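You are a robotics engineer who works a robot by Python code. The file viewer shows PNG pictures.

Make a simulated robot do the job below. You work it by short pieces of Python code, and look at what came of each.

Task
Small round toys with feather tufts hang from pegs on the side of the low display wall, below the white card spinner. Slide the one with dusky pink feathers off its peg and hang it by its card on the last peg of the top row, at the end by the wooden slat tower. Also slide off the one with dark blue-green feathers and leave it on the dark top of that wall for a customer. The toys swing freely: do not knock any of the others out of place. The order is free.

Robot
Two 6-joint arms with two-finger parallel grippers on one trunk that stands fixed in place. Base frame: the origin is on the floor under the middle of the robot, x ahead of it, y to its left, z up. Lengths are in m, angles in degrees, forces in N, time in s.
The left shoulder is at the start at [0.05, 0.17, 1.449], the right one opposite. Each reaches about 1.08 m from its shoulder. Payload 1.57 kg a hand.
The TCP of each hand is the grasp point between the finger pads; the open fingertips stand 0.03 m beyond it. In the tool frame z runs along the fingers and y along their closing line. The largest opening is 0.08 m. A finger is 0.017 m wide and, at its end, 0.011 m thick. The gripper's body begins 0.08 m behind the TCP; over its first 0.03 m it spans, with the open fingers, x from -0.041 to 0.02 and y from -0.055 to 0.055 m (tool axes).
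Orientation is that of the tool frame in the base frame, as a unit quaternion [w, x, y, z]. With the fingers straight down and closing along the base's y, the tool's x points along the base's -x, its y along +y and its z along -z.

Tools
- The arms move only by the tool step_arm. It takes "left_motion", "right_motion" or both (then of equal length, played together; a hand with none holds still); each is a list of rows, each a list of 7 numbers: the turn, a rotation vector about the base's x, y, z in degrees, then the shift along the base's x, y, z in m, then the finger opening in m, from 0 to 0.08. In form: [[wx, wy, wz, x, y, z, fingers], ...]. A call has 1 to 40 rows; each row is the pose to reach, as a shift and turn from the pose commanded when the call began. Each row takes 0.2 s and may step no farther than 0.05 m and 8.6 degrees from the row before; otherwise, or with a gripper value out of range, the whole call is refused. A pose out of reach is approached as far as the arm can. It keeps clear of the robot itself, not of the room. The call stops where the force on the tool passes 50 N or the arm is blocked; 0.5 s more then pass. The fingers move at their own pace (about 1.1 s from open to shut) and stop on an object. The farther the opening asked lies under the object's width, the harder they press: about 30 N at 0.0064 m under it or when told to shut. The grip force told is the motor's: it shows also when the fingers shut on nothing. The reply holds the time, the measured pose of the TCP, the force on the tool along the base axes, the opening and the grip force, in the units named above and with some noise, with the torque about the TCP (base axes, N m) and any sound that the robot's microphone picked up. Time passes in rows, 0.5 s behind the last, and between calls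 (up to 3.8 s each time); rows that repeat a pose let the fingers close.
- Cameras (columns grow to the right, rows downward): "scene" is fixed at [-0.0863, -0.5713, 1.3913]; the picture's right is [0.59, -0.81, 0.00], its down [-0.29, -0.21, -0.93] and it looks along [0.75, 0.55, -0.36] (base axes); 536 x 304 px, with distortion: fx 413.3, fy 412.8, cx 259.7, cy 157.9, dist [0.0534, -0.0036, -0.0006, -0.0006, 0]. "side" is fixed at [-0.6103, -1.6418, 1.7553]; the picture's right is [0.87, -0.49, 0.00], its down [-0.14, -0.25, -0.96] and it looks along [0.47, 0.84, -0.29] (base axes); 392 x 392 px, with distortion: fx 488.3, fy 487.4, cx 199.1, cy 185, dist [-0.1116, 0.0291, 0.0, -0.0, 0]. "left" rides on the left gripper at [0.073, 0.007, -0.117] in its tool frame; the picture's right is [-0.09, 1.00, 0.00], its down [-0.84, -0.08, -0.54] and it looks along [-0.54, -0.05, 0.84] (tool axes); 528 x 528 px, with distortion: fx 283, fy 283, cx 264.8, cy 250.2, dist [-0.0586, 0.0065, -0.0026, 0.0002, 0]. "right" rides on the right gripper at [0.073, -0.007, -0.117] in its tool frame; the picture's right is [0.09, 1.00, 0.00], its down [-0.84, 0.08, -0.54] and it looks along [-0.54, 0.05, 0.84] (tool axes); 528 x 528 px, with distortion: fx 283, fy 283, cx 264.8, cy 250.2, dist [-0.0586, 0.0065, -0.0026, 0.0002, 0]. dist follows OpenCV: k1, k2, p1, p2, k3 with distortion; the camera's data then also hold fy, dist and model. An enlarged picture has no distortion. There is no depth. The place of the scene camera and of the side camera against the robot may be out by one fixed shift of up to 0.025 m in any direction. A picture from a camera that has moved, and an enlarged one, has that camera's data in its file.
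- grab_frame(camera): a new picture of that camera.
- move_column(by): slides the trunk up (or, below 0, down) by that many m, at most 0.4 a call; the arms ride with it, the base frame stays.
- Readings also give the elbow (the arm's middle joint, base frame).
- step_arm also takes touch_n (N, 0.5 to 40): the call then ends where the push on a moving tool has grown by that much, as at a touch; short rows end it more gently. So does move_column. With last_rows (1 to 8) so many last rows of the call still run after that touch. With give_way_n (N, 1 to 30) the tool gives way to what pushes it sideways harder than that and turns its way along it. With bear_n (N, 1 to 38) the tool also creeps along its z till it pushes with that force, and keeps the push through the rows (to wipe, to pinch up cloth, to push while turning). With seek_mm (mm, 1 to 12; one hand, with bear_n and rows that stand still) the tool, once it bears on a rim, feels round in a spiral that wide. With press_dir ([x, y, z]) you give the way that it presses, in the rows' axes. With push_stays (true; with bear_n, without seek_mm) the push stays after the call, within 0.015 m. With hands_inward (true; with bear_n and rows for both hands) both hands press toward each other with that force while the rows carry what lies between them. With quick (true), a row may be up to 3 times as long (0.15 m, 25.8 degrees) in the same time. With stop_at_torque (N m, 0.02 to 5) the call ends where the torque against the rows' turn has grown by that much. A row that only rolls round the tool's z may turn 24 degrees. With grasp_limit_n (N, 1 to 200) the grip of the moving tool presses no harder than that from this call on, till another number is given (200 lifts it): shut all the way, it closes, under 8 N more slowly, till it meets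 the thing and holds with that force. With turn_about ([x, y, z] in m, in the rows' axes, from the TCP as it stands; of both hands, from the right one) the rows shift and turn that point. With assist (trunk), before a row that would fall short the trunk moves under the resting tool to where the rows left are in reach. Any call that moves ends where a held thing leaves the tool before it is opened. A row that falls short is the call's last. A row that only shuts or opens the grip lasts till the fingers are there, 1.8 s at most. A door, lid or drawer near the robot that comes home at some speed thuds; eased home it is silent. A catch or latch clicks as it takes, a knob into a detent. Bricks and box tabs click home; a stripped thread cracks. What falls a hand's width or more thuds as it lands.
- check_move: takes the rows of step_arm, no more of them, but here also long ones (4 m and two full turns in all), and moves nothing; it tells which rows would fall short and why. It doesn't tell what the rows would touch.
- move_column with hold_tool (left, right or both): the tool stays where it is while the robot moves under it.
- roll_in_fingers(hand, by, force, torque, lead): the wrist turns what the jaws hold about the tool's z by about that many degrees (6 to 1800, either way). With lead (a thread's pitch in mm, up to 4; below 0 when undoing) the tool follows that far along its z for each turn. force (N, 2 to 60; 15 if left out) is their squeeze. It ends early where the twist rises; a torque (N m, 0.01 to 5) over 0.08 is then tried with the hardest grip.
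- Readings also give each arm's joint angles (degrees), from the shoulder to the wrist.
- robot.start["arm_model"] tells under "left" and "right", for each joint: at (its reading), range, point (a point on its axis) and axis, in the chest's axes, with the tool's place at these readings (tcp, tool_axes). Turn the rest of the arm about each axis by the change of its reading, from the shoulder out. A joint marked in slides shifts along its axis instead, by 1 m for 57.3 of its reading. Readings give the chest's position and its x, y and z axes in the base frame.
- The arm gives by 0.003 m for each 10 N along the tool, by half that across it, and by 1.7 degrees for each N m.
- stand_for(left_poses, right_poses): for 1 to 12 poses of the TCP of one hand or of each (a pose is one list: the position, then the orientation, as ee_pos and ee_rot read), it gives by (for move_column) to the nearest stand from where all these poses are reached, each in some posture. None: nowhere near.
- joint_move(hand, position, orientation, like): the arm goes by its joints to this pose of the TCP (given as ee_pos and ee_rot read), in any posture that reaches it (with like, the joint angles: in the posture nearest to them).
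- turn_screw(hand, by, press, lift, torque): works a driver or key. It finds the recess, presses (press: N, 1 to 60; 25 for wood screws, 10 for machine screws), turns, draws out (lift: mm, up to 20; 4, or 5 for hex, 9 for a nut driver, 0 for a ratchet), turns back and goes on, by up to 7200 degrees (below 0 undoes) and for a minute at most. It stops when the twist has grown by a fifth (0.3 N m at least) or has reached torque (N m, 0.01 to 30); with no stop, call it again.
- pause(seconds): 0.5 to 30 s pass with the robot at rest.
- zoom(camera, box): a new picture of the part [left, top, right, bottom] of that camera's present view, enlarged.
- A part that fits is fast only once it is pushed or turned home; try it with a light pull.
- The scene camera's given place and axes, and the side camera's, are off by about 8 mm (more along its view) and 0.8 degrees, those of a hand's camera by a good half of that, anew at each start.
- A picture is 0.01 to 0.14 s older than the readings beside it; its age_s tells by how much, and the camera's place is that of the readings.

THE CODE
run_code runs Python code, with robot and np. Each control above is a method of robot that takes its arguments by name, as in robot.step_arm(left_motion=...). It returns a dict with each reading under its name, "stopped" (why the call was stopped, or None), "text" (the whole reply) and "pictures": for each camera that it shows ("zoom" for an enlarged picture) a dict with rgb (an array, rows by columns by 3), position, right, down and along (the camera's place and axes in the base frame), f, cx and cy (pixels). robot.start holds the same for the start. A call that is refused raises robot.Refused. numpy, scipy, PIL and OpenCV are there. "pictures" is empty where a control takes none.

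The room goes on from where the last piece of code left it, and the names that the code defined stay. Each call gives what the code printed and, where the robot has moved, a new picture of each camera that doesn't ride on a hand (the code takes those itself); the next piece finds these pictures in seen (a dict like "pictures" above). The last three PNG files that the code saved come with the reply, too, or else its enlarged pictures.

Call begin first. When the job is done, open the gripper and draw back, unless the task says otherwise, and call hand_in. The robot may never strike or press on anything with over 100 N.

Request:
begin()

```text
The code runs in /workdir/runs/start0.
t: 0.0
left_ee_pos: [0.7935, 0.1688, 1.2277]
left_ee_rot: [0.0, 0.0, 1.0, 0.0]
left_wrist_force: [0.0, 0.2, -0.3]
left_torque: [0.02, 0.02, 0.0]
left_grip_width: 0.0801
left_grip_force: 0.0
left_joint angles: [0.0, 0.0, 9.1, 10.6, 0.0, -90.0, 0.0]
left_elbow: [0.694, 0.1693, 1.4479]
right_ee_pos: [0.7943, -0.17, 1.228]
right_ee_rot: [-0.001, 0.001, 1.0, 0.0]
right_wrist_force: [0.0, -0.8, -0.3]
right_torque: [0.01, 0.01, -0.01]
right_grip_width: 0.0801
right_grip_force: 0.1
right_joint angles: [0.0, 0.0, 8.8, 10.9, 0.0, -90.0, 0.0]
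right_elbow: [0.6921, -0.1691, 1.4489]
trunk travel left (down, up): [-0.954, 0.016]
chest position: [0.002, -0.0008, 1.4475]
chest axes: [[1.0, 0.0, -0.0009], [0.0, 1.0, 0.0], [0.0009, 0.0, 1.0]]
at 0 s; pictures: scene, side
```

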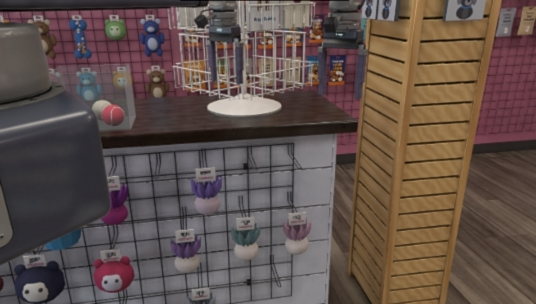

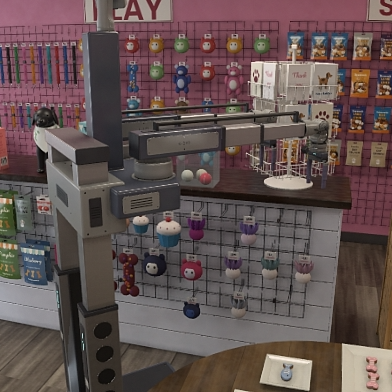

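```python
import json
print({k:(v if k!='pictures' else None) for k,v in robot.start.items() if k not in('text',)})
for k,v in robot.start['pictures'].items(): print(k,{a:b for a,b in v.items() if a!='rgb'})
from PIL import Image
a=robot.zoom(camera='scene',box=[150,130,350,304]); Image.fromarray(a['pictures']['zoom']['rgb']).save('a.png')
b=robot.zoom(camera='side',box=[200,190,340,330]); Image.fromarray(b['pictures']['zoom']['rgb']).save('b.png')
c=robot.grab_frame(camera='right'); Image.fromarray(c['pictures']['right']['rgb']).save('c.png')
print(a['text'], c['text'])
```

```text
{'stopped': None, 't': 0.0, 'left_ee_pos': [0.7935, 0.1688, 1.2277], 'left_ee_rot': [0.0, 0.0, 1.0, 0.0], 'left_wrist_force': [0.0, 0.2, -0.3], 'left_torque': [0.02, 0.02, 0.0], 'left_grip_width': 0.0801, 'left_grip_force': 0.0, 'left_joint angles': [0.0, 0.0, 9.1, 10.6, 0.0, -90.0, 0.0], 'left_elbow': [0.694, 0.1693, 1.4479], 'right_ee_pos': [0.7943, -0.17, 1.228], 'right_ee_rot': [-0.001, 0.001, 1.0, 0.0], 'right_wrist_force': [0.0, -0.8, -0.3], 'right_torque': [0.01, 0.01, -0.01], 'right_grip_width': 0.0801, 'right_grip_force': 0.1, 'right_joint angles': [0.0, 0.0, 8.8, 10.9, 0.0, -90.0, 0.0], 'right_elbow': [0.6921, -0.1691, 1.4489], 'trunk travel left (down, up)': [-0.954, 0.016], 'chest position': [0.002, -0.0008, 1.4475], 'chest axes': [[1.0, 0.0, -0.0009], [0.0, 1.0, 0.0], [0.0009, 0.0, 1.0]], 'pictures': None, 'arm_model': {'left': {'at': [0.0, 0.0, 9.07, 10.56, 0.0, -90.01, 0.0], 'range': [[-107.0, 107.0], [0.0, 0.0], [0.0, 14.0], [0.0, 14.0], [-164.0, 164.0], [-115.0, 115.0], [-172.0, 172.0]], 'point': [[0.0488, 0.17, -0.1093], [0.0487, 0.17, 0.0007], [0.4869, 0.17, 0.0011], [0.6912, 0.17, 0.0013], [0.6912, 0.17, 0.0013], [0.7912, 0.17, 0.0014], [0.7913, 0.17, -0.0636]], 'axis': [[-0.0009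, 0.0, 1.0], [0.0, 0.0, 0.0], [1.0, 0.0, 0.0009], [1.0, 0.0, 0.0009], [-1.0, 0.0, -0.0009], [0.0, -1.0, -0.0001], [-0.0008, -0.0001, 1.0]], 'slides': [False, False, True, True, False, False, False], 'tcp': [0.7914, 0.17, -0.2186], 'tool_axes': [[-1.0, 0.0, -0.0008], [0.0, 1.0, 0.0001], [0.0008, 0.0001, -1.0]]}, 'right': {'at': [0.0, 0.0, 8.75, 10.88, 0.0, -90.0, 0.0], 'range': [[-107.0, 107.0], [0.0, 0.0], [0.0, 14.0], [0.0, 14.0], [-164.0, 164.0], [-115.0, 115.0], [-172.0, 172.0]], 'point': [[0.0488, -0.17, -0.1093], [0.0487, -0.17, 0.0007], [0.4814, -0.17, 0.0011], [0.6912, -0.17, 0.0013], [0.6912, -0.17, 0.0013], [0.7912, -0.17, 0.0014], [0.7913, -0.17, -0.0636]], 'axis': [[0.0009, 0.0, -1.0], [0.0, 0.0, 0.0], [1.0, 0.0, 0.0009], [1.0, 0.0, 0.0009], [1.0, 0.0, 0.0009], [0.0, -1.0, 0.0001], [0.0009, -0.0001, -1.0]], 'slides': [False, False, True, True, False, False, False], 'tcp': [0.7914, -0.17, -0.2186], 'tool_axes': [[-1.0, 0.0001, -0.0009], [0.0001, 1.0, -0.0001], [0.0009, -0.0001, -1.0]]}}}
scene {'position': array([-0.0863, -0.5713,  1.3913]), 'right': array([ 0.5915, -0.8063,  0.    ]), 'down': array([-0.2892, -0.2121, -0.9335]), 'along': array([ 0.7527,  0.5521, -0.3586]), 'f': 413.3, 'cx': 259.7, 'cy': 157.9, 'fy': 412.8, 'dist': array([ 0.0534, -0.0036, -0.0006, -0.0006,  0.    ]), 'model': 'radial', 'age_s': 0.091}
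right {'position': array([ 0.7207, -0.1769,  1.3449]), 'right': array([-0.0926,  0.9957, -0.0011]), 'down': array([0.8376, 0.0785, 0.5406]), 'along': array([ 0.5384,  0.0492, -0.8413]), 'f': 283.0, 'cx': 264.8, 'cy': 250.2, 'fy': 283.0, 'dist': array([-0.0586,  0.0065, -0.0026,  0.0002,  0.    ]), 'model': 'radial', 'age_s': 0.109}
left {'position': array([0.7211, 0.1775, 1.3455]), 'right': array([ 0.0927,  0.9957, -0.002 ]), 'down': array([ 0.8377, -0.0769,  0.5408]), 'along': array([ 0.5383, -0.0518, -0.8412]), 'f': 283.0, 'cx': 264.8, 'cy': 250.2, 'fy': 283.0, 'dist': array([-0.0586,  0.0065, -0.0026,  0.0002,  0.    ]), 'model': 'radial', 'age_s': 0.102}
side {'position': array([-0.6103, -1.6418,  1.7553]), 'right': array([ 0.8716, -0.4902,  0.    ]), 'down': array([-0.1404, -0.2495, -0.9581]), 'along': array([ 0.4697,  0.8351, -0.2863]), 'f': 488.3, 'cx': 199.1, 'cy': 185.0, 'fy': 487.4, 'dist': array([-0.1116,  0.0291,  0.    , -0.    ,  0.    ]), 'model': 'radial', 'age_s': 0.098}
1.77 times; it has an f, cx and cy of its own taken
at 0 s; pictures: a.png, b.png, c.png
```

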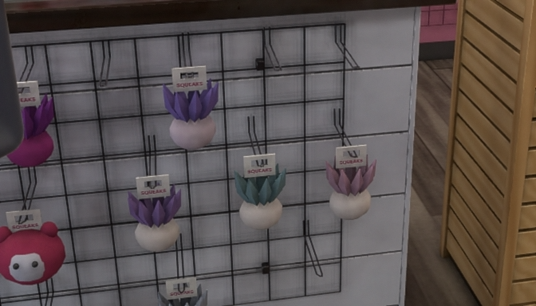

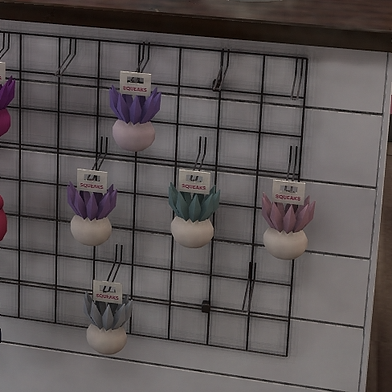

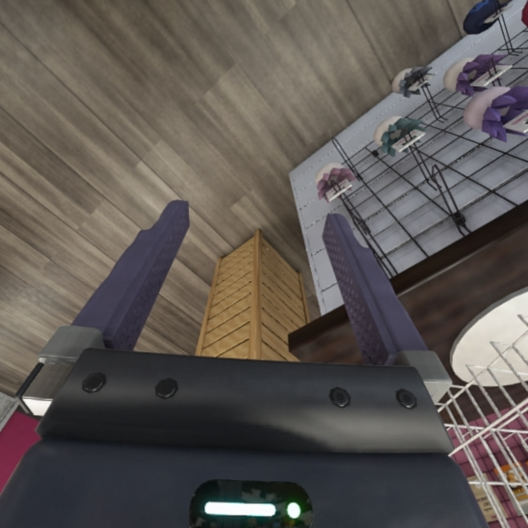

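```python
def save(r,name,cam=None,scale=1):
    p=r['pictures']; 
    if cam is None: cam=list(p.keys())[0]
    im=Image.fromarray(p[cam]['rgb'])
    if scale!=1: im=im.resize((int(im.width*scale),int(im.height*scale)),Image.LANCZOS)
    im.save(name); return p[cam]
L0=save(robot.grab_frame(camera='left'),'a.png',scale=1.7)
R0=save(c,'c.png',scale=1.7)
S0=save(robot.grab_frame(camera='side'),'b.png',scale=2.5)
```

```text
at 0 s; pictures: a.png, c.png, b.png
```

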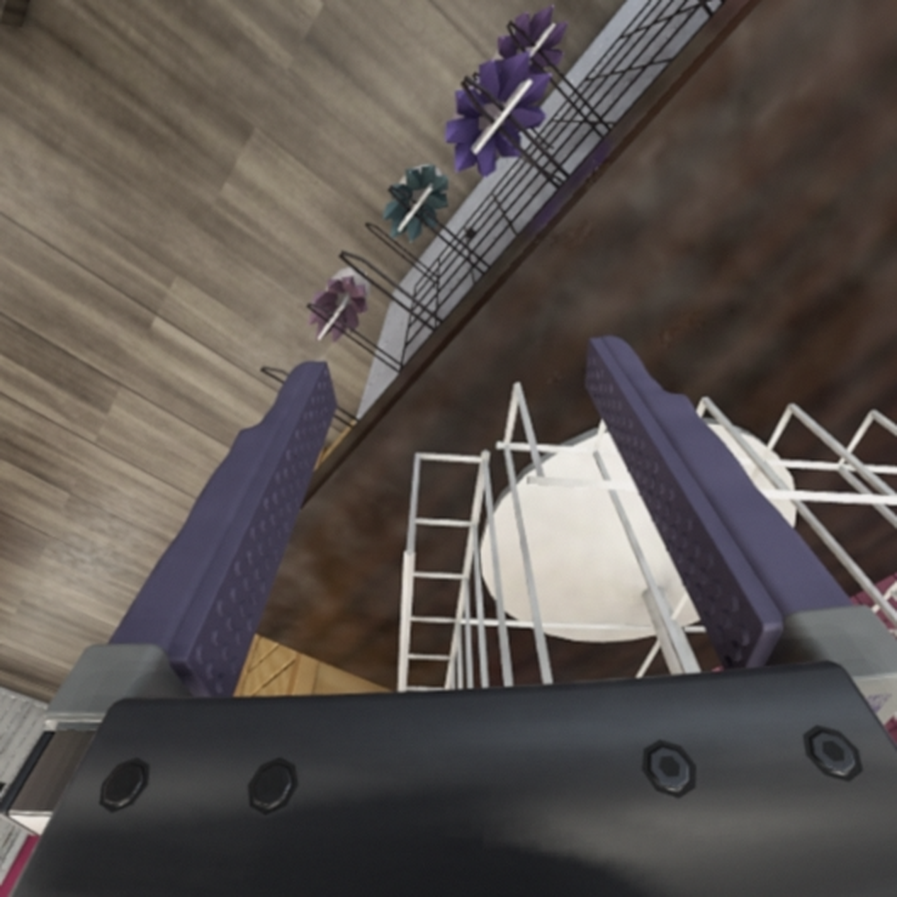

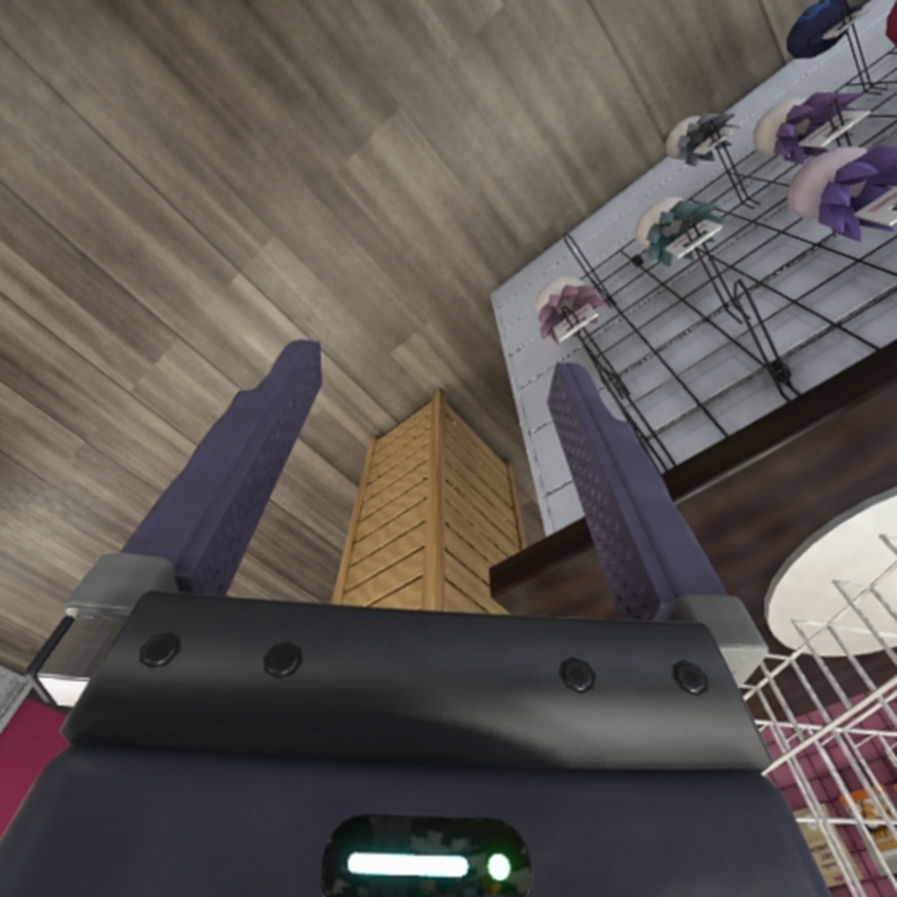

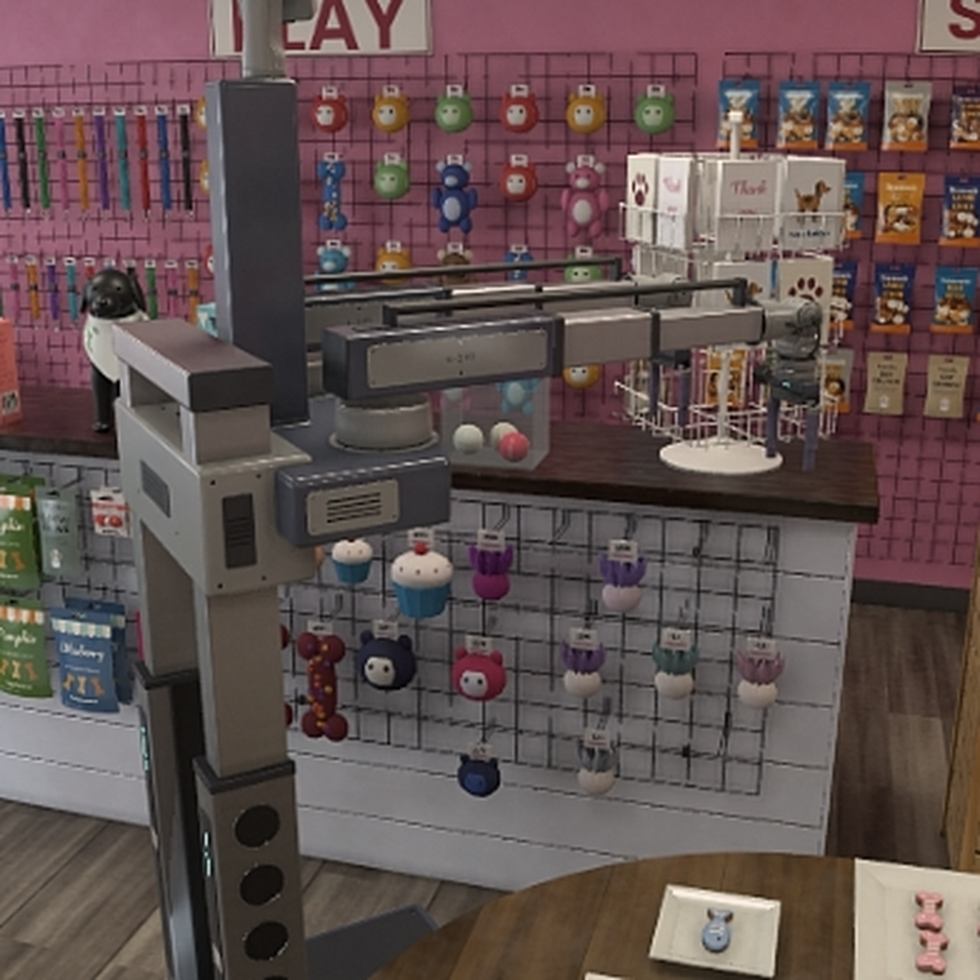

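```python
import cv2
from scipy.spatial.transform import Rotation as Rot
np.set_printoptions(precision=4,suppress=True)
def Kd(p):
    K=np.array([[p['f'],0,p['cx']],[0,p.get('fy',p['f']),p['cy']],[0,0,1.]]); d=np.array(p.get('dist',np.zeros(5)),float); return K,d
def ray(p,u,v):
    K,d=Kd(p)
    x=cv2.undistortPointsIter(np.array([[[u,v]]],float),K,d,None,None,(cv2.TERM_CRITERIA_COUNT|cv2.TERM_CRITERIA_EPS,50,1e-9))[0,0]
    r=x[0]*np.array(p['right'])+x[1]*np.array(p['down'])+np.array(p['along'])
    return np.array(p['position']),r/np.linalg.norm(r)
def proj(p,X):
    K,d=Kd(p); X=np.atleast_2d(X)-p['position']
    C=np.stack([X@p['right'],X@p['down'],X@p['along']],1)
    return cv2.projectPoints(C,np.zeros(3),np.zeros(3),K,d)[0][:,0]
def tri(obs):
    A=np.zeros((3,3));b=np.zeros(3);rs=[]
    for p,u,v in obs:
        o,r=ray(p,u,v);M=np.eye(3)-np.outer(r,r);A+=M;b+=M@o;rs.append((o,M))
    X=np.linalg.solve(A,b)
    return X,np.array([np.linalg.norm(M@(X-o)) for o,M in rs])
def onplane(p,u,v,n,d):
    o,r=ray(p,u,v); n=np.array(n,float); return o+r*(d-o@n)/(r@n)
SC=robot.start['pictures']['scene']
s=1/2.5;k=1/1.7
print('pink card',tri([(SC,297,218),(S0,760*s,647*s),(L0,335*k,317*k),(R0,577*k,321*k)]))
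print('teal card',tri([(SC,245,224),(S0,678*s,638*s),(L0,414*k,211*k),(R0,693*k,240*k)]))
print('purple card',tri([(SC,205,174),(S0,624*s,549*s),(L0,502*k,117*k)]))
print('pink card',tri([(L0,335*k,317*k),(R0,577*k,321*k)]))
print('teal card',tri([(L0,414*k,211*k),(R0,693*k,240*k)]))
print('pink ball',tri([(SC,296,244),(S0,758*s,692*s)]))
print('teal ball',tri([(SC,246,251),(S0,675*s,686*s)]))
print('corner',tri([(SC,357,122),(S0,878*s,505*s),(R0,492*k,595*k)]))
print('spinner base',tri([(SC,244,105),(S0,720*s,456*s)]))
```

```text
pink card (array([0.9249, 0.0127, 0.7313]), array([0.0111, 0.0153, 0.0102, 0.0074]))
teal card (array([0.8089, 0.1333, 0.7247]), array([0.0094, 0.0094, 0.009 , 0.0072]))
purple card (array([0.7219, 0.218 , 0.9033]), array([0.0075, 0.0071, 0.0007]))
pink card (array([0.9254, 0.0073, 0.7478]), array([0.0015, 0.0015]))
teal card (array([0.81  , 0.1259, 0.7444]), array([0.0029, 0.0029]))
pink ball (array([0.9524, 0.0424, 0.6071]), array([0.0102, 0.0102]))
teal ball (array([0.8373, 0.1683, 0.5932]), array([0.0092, 0.0092]))
corner (array([ 1.106 , -0.0875,  1.0273]), array([0.0118, 0.0139, 0.0169]))
spinner base (array([1.0441, 0.3237, 1.0278]), array([0.0117, 0.0117]))
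at 0 s; pictures: none, as the robot has not moved
```

```python
for u,v in [(440,390),(372,437),(512,462),(492,293),(790,65)]:
    print(onplane(R0,u*k,v*k,[0,0,1],0))
for u,v in [(492,570),(897,342),(670,470)]:
    print('edge',onplane(R0,u*k,v*k,[0,0,1],1.0))
for u,v in [(302,507),(745,0),(500,270)]:
    print('edgeL',onplane(L0,u*k,v*k,[0,0,1],1.0))
for u,v in [(720,852),(500,890),(380,975)]:
    print('table',onplane(S0,u*s,v*s,[0,0,1],0.75),onplane(S0,u*s,v*s,[0,0,1],0.9))
r=robot.check_move(left_motion=[[0,0,0,-0.33,0,0,0.08]]);print(r['text'])
r=robot.check_move(right_motion=[[0,0,0,0,0,-0.2,0.08]]);print(r['text'])
r=robot.check_move(right_motion=[[0,0,0,0,0,-0.02,0.08]]);print(r['text'])
```

```text
[ 1.4517 -0.1427  0.    ]
[ 1.6529 -0.3571  0.    ]
[1.7132 0.1313 0.    ]
[ 1.1271 -0.0215  0.    ]
[0.5166 0.5986 0.    ]
edge [ 1.1199 -0.0953  1.    ]
edge [0.8299 0.1934 1.    ]
edge [0.9714 0.0489 1.    ]
edgeL [1.0229 0.0046 1.    ]
edgeL [0.6734 0.3489 1.    ]
edgeL [0.815  0.2036 1.    ]
table [ 0.3748 -0.5249  0.75  ] [ 0.2278 -0.6915  0.9   ]
table [ 0.0652 -0.4468  0.75  ] [-0.0356 -0.6251  0.9   ]
table [-0.1441 -0.5234  0.75  ] [-0.2137 -0.6903  0.9   ]
every row is in reach
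right hand would fall short: row 1 (row 1: the arm can't take that pose from this posture; short by 0.199 m and 0.0 degrees; the last pose is in reach with the trunk moved by -0.2 m; with assist the robot looks for a place from which the rows are in reach)
right hand would fall short: row 1 (row 1: the arm can't take that pose from this posture; short by 0.02 m and 0.0 degrees; no clear posture reaches the last pose from here; with assist the robot looks for a place from which the rows are in reach)
at 0 s; pictures: scene, side
```

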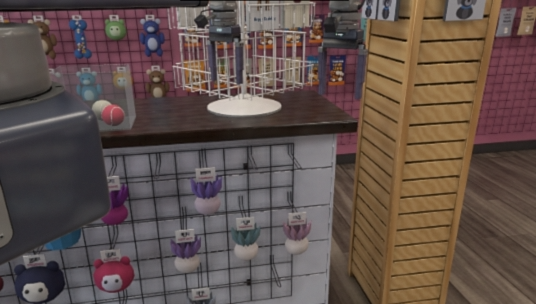

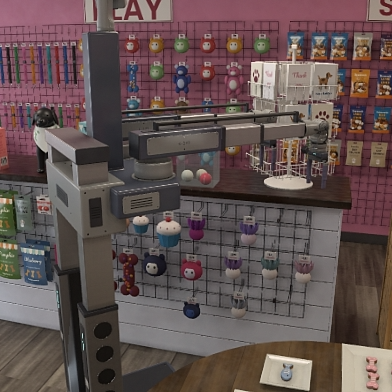

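```python
from scipy.spatial.transform import Slerp
ST={}
def upd(r):
    for k_,v in r.items():
        if k_ not in('pictures',): ST[k_]=v
    return r
upd(robot.start)
def Rq(q): return Rot.from_quat([q[1],q[2],q[3],q[0]])
def pose(h): return np.array(ST[h+'_ee_pos']),Rq(ST[h+'_ee_rot'])
def wc(h):
    p,R=pose(h); return p-0.22*R.as_matrix()[:,2]
def Rtool(yaw,pitch=0,roll=0):
    # yaw of finger direction, pitch up positive, roll 0 = camera on top
    R0_=Rot.from_matrix(np.array([[0,0,1],[0,-1,0],[1,0,0]]).T)
    return Rot.from_euler('z',yaw,degrees=True)*Rot.from_euler('y',-pitch,degrees=True)*Rot.from_euler('x',roll,degrees=True)*R0_
def rows_wc(h,wxy,R1,g,step=0.03,ang=6,n=None):
    p0,R0_=pose(h); w0=wc(h); w1=np.array([wxy[0],wxy[1],w0[2]])
    a=np.degrees((R1*R0_.inv()).magnitude())
    if n is None: n=int(max(1,np.ceil(max((np.linalg.norm(w1-w0)+np.radians(a)*0.22)/step,a/ang))))
    sl=Slerp([0,1],Rot.concatenate([R0_,R1])); rows=[]
    for i in range(1,n+1):
        t=i/n; R=sl(t); p=w0+(w1-w0)*t+0.22*R.as_matrix()[:,2]
        rows.append(list(np.degrees((R*R0_.inv()).as_rotvec()))+list(p-p0)+[g])
    return [[float(x) for x in r_] for r_ in rows]
def show(r,h='right'):
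    upd(r); print('t',r.get('t'),'stop',r.get('stopped'),'|',h,'p',r[h+'_ee_pos'],'q',r[h+'_ee_rot'],'F',r[h+'_wrist_force'],'T',r[h+'_torque'],'w',r[h+'_grip_width'],'gf',r[h+'_grip_force'],'J',r[h+'_joint angles'],'chest',r['chest position'][2])
    for l in r['text'].split('\n'):
        if any(x in l.lower() for x in('sound','short','heard','thud','click','stopped')): print('  >>',l)
r=robot.step_arm(left_motion=rows_wc('left',(0.47,0.17),pose('left')[1],0.08)); show(r,'left')
r=robot.step_arm(right_motion=rows_wc('right',(0.62,-0.27),pose('right')[1],0.08)); show(r)
print(Rtool(44).as_matrix())
rows=rows_wc('right',(0.62,-0.27),Rtool(44),0.08); print(len(rows))
print(robot.check_move(right_motion=rows)['text'])
```

```text
t 2.8 stop None | left p [0.5766, 0.1717, 1.2288] q [0.0, 0.0, 1.0, 0.0] F [-0.4, 0.5, 0.7] T [0.02, -0.03, -0.01] w 0.0801 gf 0.0 J [0.3, 0.0, 2.9, 4.3, 0.0, -90.1, -0.3] chest 1.4475
  >> left hand out of reach, approached as far as the arm can: row 8 (row 8: the arm can't take that pose from this posture; short by 0.02 m and 0.0 degrees)
t 4.8 stop None | right p [0.6174, -0.2719, 1.228] q [0.0, 0.001, 1.0, 0.0] F [0.6, 0.4, -0.3] T [0.01, 0.0, -0.03] w 0.0801 gf 0.1 J [10.1, 0.0, 4.1, 6.1, 0.0, -90.0, -10.1] chest 1.448
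[[-0.      0.6947  0.7193]
 [ 0.     -0.7193  0.6947]
 [ 1.      0.     -0.    ]]
25
every row is in reach
at 5 s; pictures: scene, side
```

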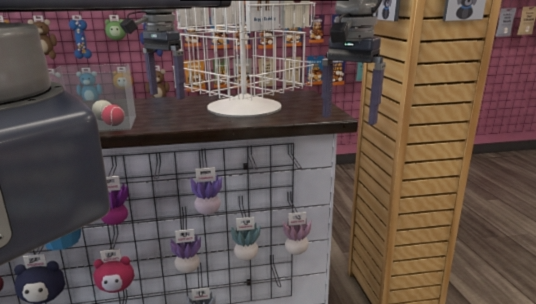

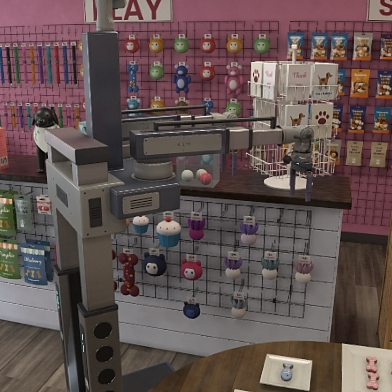

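```python
r=robot.step_arm(right_motion=rows); show(r)
for x in (0.55,0.52,0.47):
    print(x,robot.check_move(left_motion=rows_wc('left',(x,0.17),pose('left')[1],0.08,step=0.02))['text'])
for R in (Rtool(-20),Rtool(-20,0,180),Rtool(-20,0,90),Rtool(-20,0,-90)):
    print(robot.check_move(left_motion=rows_wc('left',(0.47,0.17),R,0.08,step=0.04,ang=8))['text'])
```

```text
t 10.3 stop None | right p [0.78, -0.116, 1.4502] q [-0.263, 0.655, 0.264, 0.657] F [-0.3, -0.4, -0.1] T [0.0, 0.02, 0.0] w 0.0801 gf 0.1 J [9.7, 0.0, 4.2, 6.0, 90.1, -53.7, 89.7] chest 1.448
0.55 every row is in reach
0.52 every row is in reach
0.47 left hand would fall short: row 5, 6 (row 5: the arm can't take that pose from this posture; short by 0.009 m and 0.0 degrees; no clear posture reaches the last pose from here; with assist the robot looks for a place from which the rows are in reach)
left hand would fall short: row 5, 6, 7 (row 5: the arm can't take that pose from this posture; short by 0.009 m and 4.0 degrees; no clear posture reaches the last pose from here; with assist the robot looks for a place from which the rows are in reach)
every row is in reach
every row is in reach
left hand would fall short: row 5, 17 (row 5: the arm can't take that pose from this posture; short by 0.008 m and 4.0 degrees; no clear posture reaches the last pose from here; it does with the tool turned by [0.0, 0.0, 15.0] degrees about the base axes; with assist the robot looks for a place from which the rows are in reach)
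at 10 s; pictures: scene, side
```

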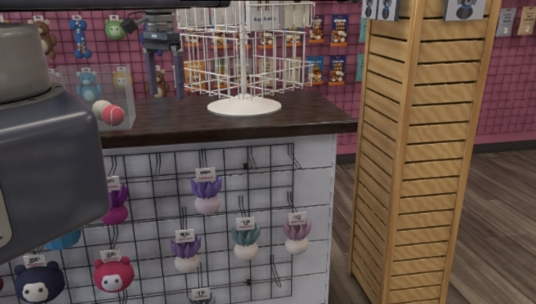

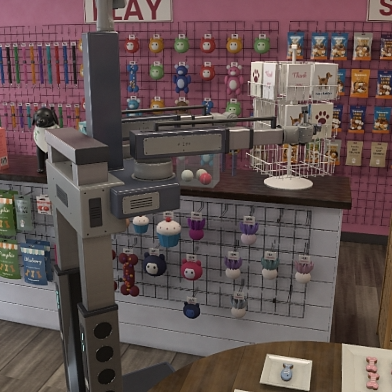

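```python
rows=rows_wc('left',(0.47,0.14),Rtool(-25,-30,180),0.08,step=0.025,ang=5)
t=robot.check_move(left_motion=rows)['text'];print(t)
if 'every row' in t:
    r=robot.step_arm(left_motion=rows); show(r,'left')
    r=robot.move_column(by=-0.3); show(r); show(r,'left')
    L1=save(robot.grab_frame(camera='left'),'a.png',scale=1.7)
    R1=save(robot.grab_frame(camera='right'),'b.png',scale=1.7)
```

```text
every row is in reach
t 12.3 stop None | left p [0.6347, 0.1122, 1.2656] q [0.283, 0.111, 0.951, -0.062] F [0.5, -0.1, 0.1] T [0.01, 0.0, 0.02] w 0.0801 gf 0.0 J [-2.0, 0.0, 1.3, 2.7, 11.2, -57.8, -14.7] chest 1.448
  >> left hand out of reach, approached as far as the arm can: row 9 (row 9: the arm can't take that pose from this posture; short by 0.005 m and 2.0 degrees)
t 16.1 stop None | right p [0.7785, -0.1148, 1.1499] q [-0.264, 0.654, 0.267, 0.656] F [-0.2, -0.1, 0.7] T [0.01, 0.0, 0.06] w 0.0801 gf 0.0 J [9.7, 0.0, 4.2, 6.0, 90.1, -53.7, 89.7] chest 1.1494
t 16.1 stop None | left p [0.634, 0.114, 0.9663] q [0.282, 0.112, 0.951, -0.063] F [1.0, 0.4, -0.6] T [0.01, 0.04, 0.03] w 0.0801 gf 0.1 J [-2.0, 0.0, 1.3, 2.6, 11.2, -58.0, -14.6] chest 1.1494
at 16 s; pictures: scene, side, a.png, b.png
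```

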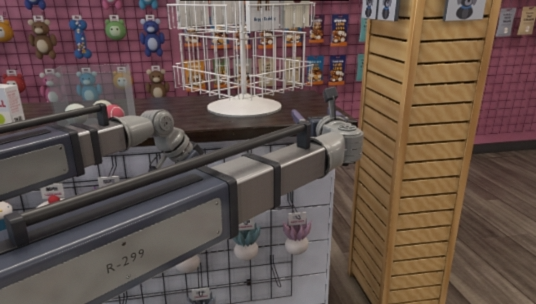

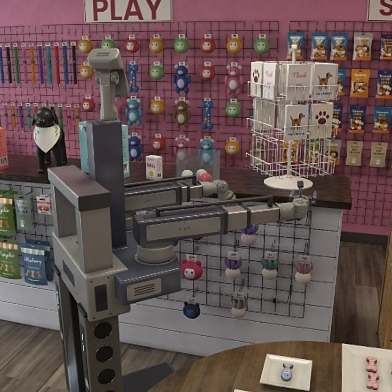

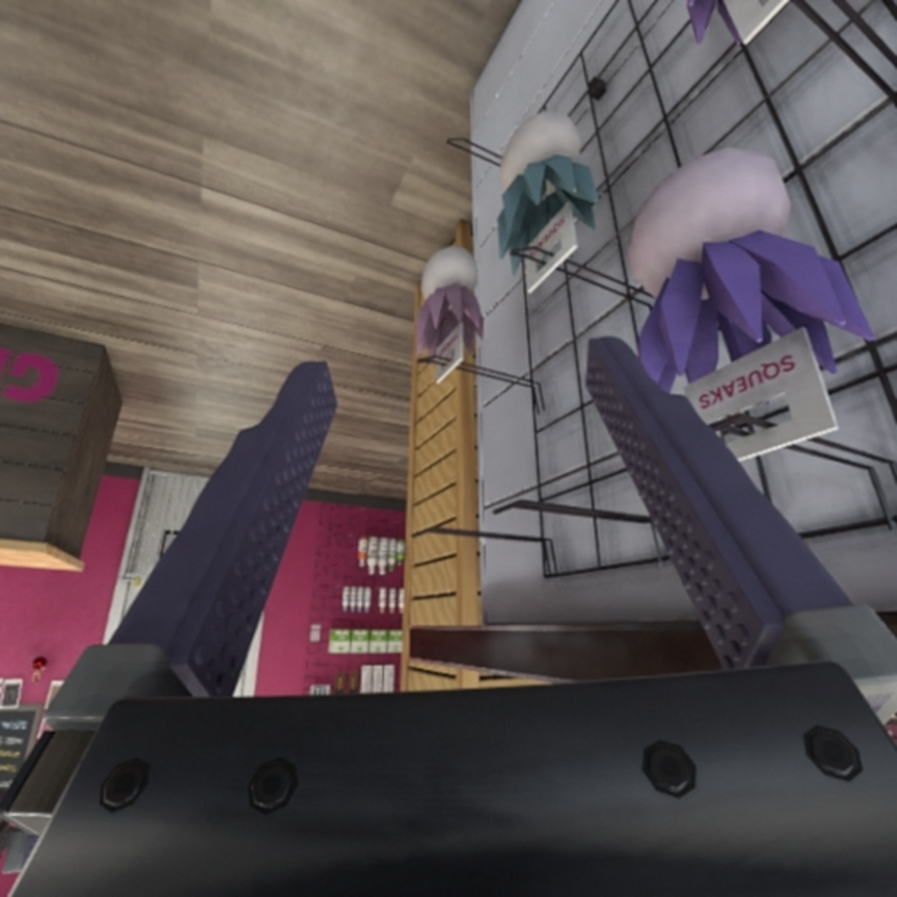

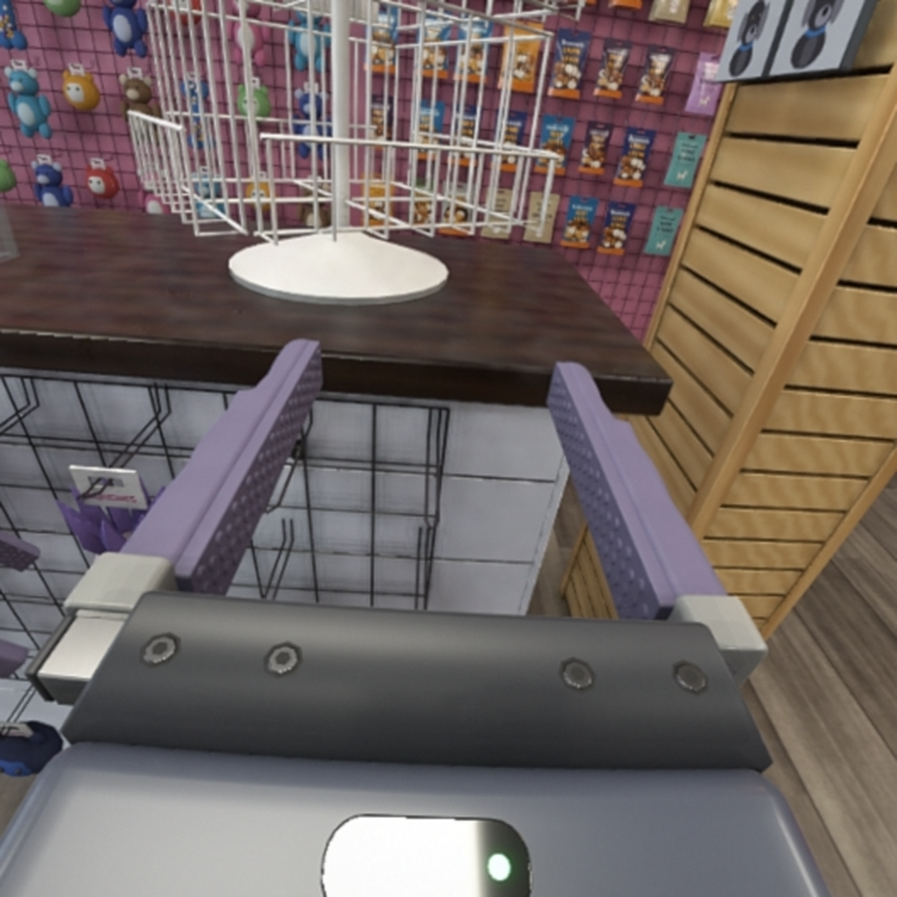

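```python
print(wc('left'))
def go(h,wxy,R,g,**kw):
    rows=rows_wc(h,wxy,R,g,**kw)
    t=robot.check_move(**{h+'_motion':rows})['text']
    if 'every row' not in t: print('CHECK',t); return False
    r=robot.step_arm(**{h+'_motion':rows}); show(r,h)
    return r['stopped'] is None and 'short' not in r['text']
ok=go('left',(0.48,0.11),Rtool(-25,-35,180),0.08,step=0.015,ang=3)
print(ok,wc('left'))
L2=save(robot.grab_frame(camera='left'),'a.png',scale=1.7)
```

```text
[0.5192 0.1542 1.1496]
t 18.7 stop None | left p [0.6426, 0.0326, 1.0241] q [0.454, 0.188, 0.865, -0.101] F [-0.4, 0.3, 0.4] T [0.01, -0.05, 0.04] w 0.0801 gf 0.0 J [-8.1, 0.0, 0.2, 1.6, 22.8, -37.9, -27.8] chest 1.1481
True [0.4781 0.1086 1.1489]
at 19 s; pictures: scene, side, a.png
```

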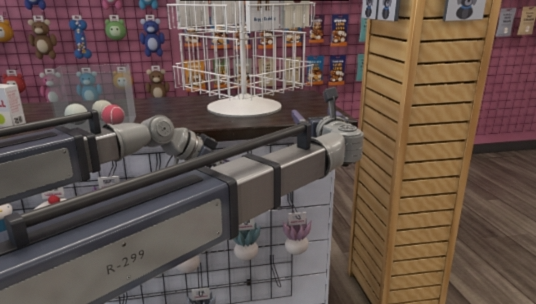

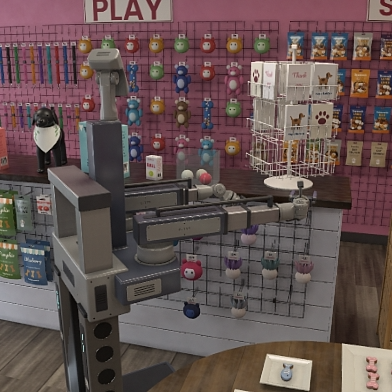

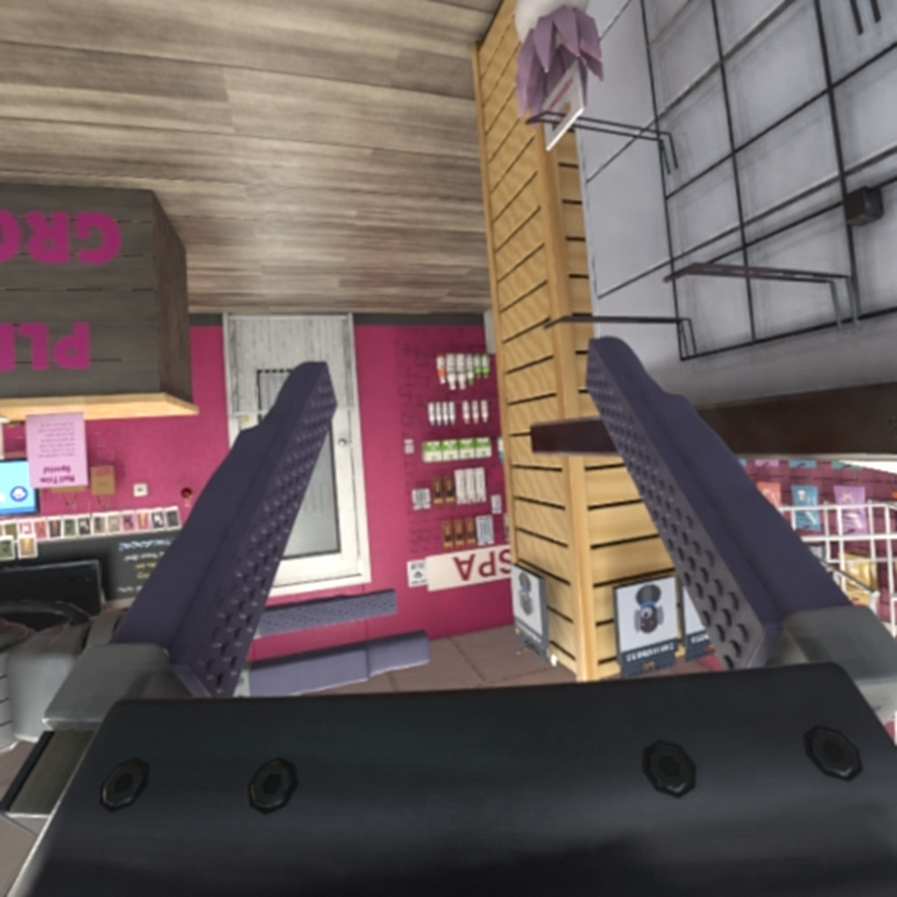

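```python
def zoomat(cam,X,half,name,scale=1.6,pic=None):
    if pic is None: pic=robot.grab_frame(camera=cam)['pictures'][cam]
    u,v=proj(pic,np.array(X))[0]; H,W=pic['rgb'].shape[:2]
    u=min(max(u,half),W-half); v=min(max(v,half),H-half)
    r=robot.zoom(camera=cam,box=[int(u-half),int(v-half),int(u+half),int(v+half)])
    return save(r,name,'zoom',scale)
Z_L2=zoomat('left',[0.95,0.03,0.92],70,'c.png')
r=robot.move_column(by=-0.2); show(r)
R2=save(robot.grab_frame(camera='right'),'a.png',scale=1.7)
Z_R2=zoomat('right',[0.95,0.03,0.92],60,'b.png')
print({a:b for a,b in Z_R2.items() if a!='rgb'},Z_R2['rgb'].shape)
```

```text
t 21.5 stop None | right p [0.7807, -0.1151, 0.9485] q [-0.263, 0.655, 0.267, 0.656] F [-0.7, 0.4, -0.6] T [0.0, -0.03, 0.04] w 0.0801 gf 0.0 J [9.7, 0.0, 4.3, 6.1, 89.9, -53.7, 89.8] chest 0.9495
{'position': array([ 0.6909, -0.1932,  1.0218]), 'right': array([ 0.6924, -0.715 ,  0.0969]), 'down': array([-0.3337, -0.4364, -0.8356]), 'along': array([ 0.6398,  0.5462, -0.5407]), 'f': 1225.0, 'cx': 232.2, 'cy': 623.9, 'age_s': 0.105} (528, 528, 3)
at 21 s; pictures: scene, side, c.png, a.png, b.png
```

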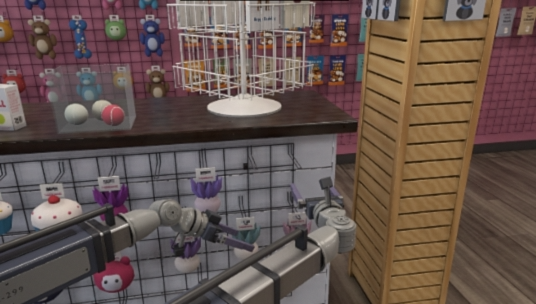

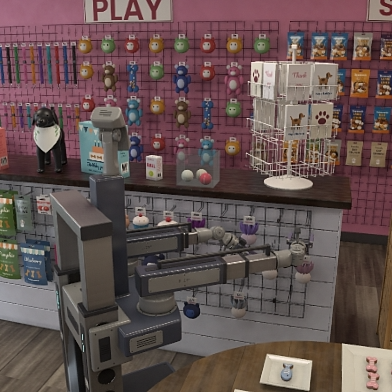

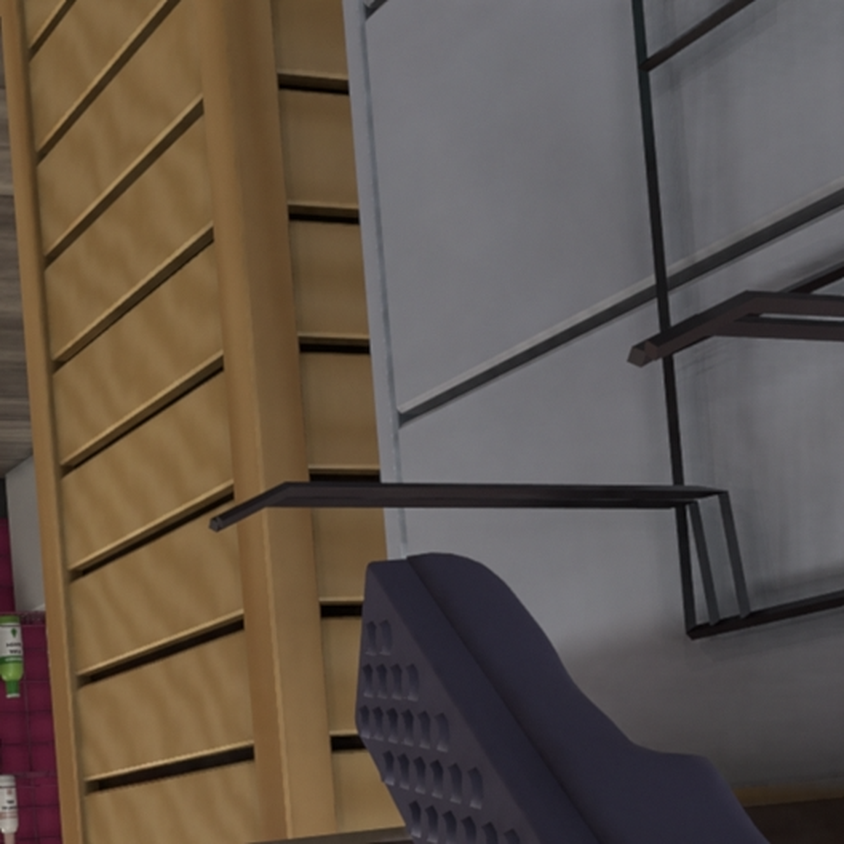

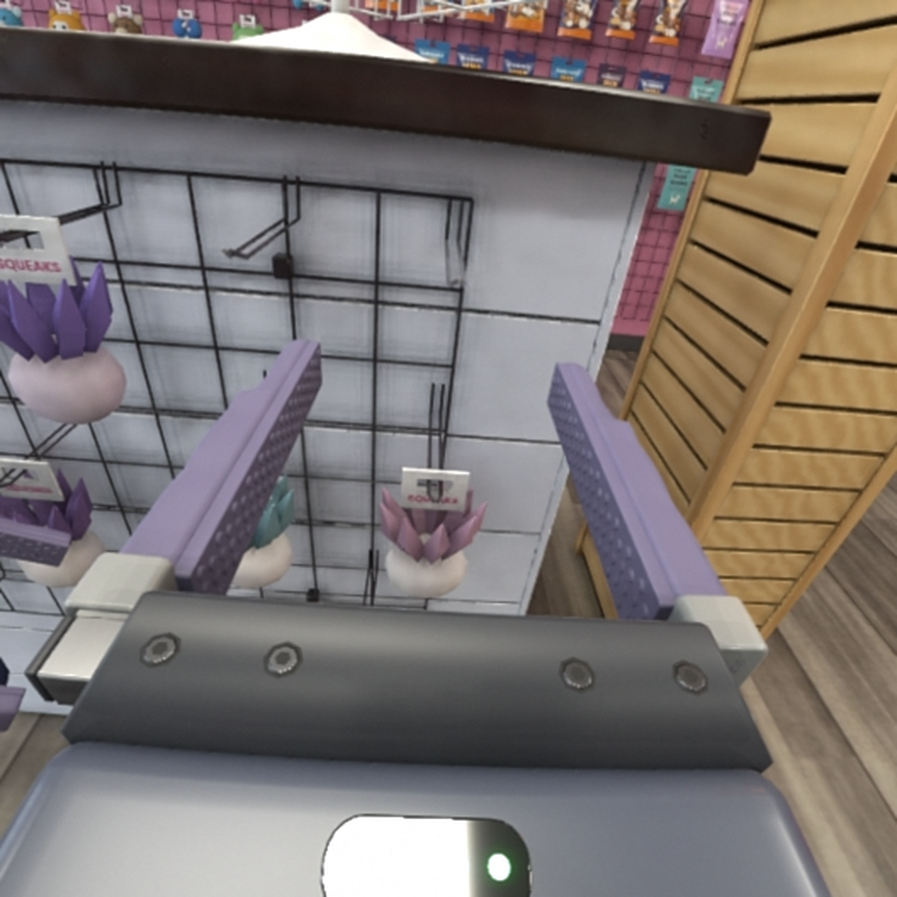

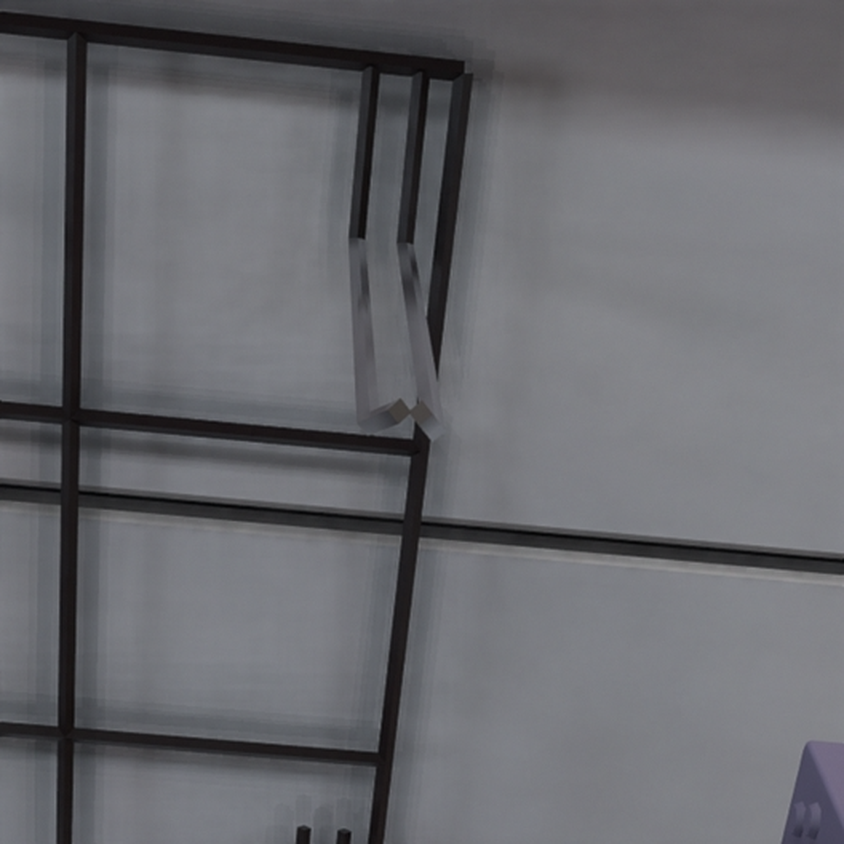

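```python
z=1/1.6
def T2(*obs):
    X,e=tri([(p,u*z,v*z) for p,u,v in obs]); return X,e
print('tip',T2((Z_L2,215,523),(Z_R2,410,412)))
print('bendL',T2((Z_L2,287,490),(Z_R2,367,425)))
print('bendR',T2((Z_L2,277,499),(Z_R2,433,429)))
print('rootL',T2((Z_L2,723,492),(Z_R2,357,240)))
print('rootR',T2((Z_L2,692,502),(Z_R2,405,243)))
print('gridcorner',T2((Z_L2,692,632),(Z_R2,463,70)))
L3=save(robot.grab_frame(camera='left'),'a.png',scale=1.7)
Z_L3=zoomat('left',[0.925,0.007,0.71],65,'b.png')
Z_R3=zoomat('right',[0.925,0.007,0.71],50,'c.png')
```

```text
tip (array([ 0.9008, -0.0087,  0.9428]), array([0.0014, 0.0014]))
bendL (array([0.9089, 0.0068, 0.9359]), array([0.0018, 0.0018]))
bendR (array([0.9186, 0.0019, 0.9352]), array([0.0019, 0.0019]))
rootL (array([0.9995, 0.0977, 0.9356]), array([0.0019, 0.0019]))
rootR (array([1.0061, 0.0903, 0.9359]), array([0.0017, 0.0017]))
gridcorner (array([1.0148, 0.0874, 0.9689]), array([0.0019, 0.0019]))
at 21 s; pictures: a.png, b.png, c.png
```

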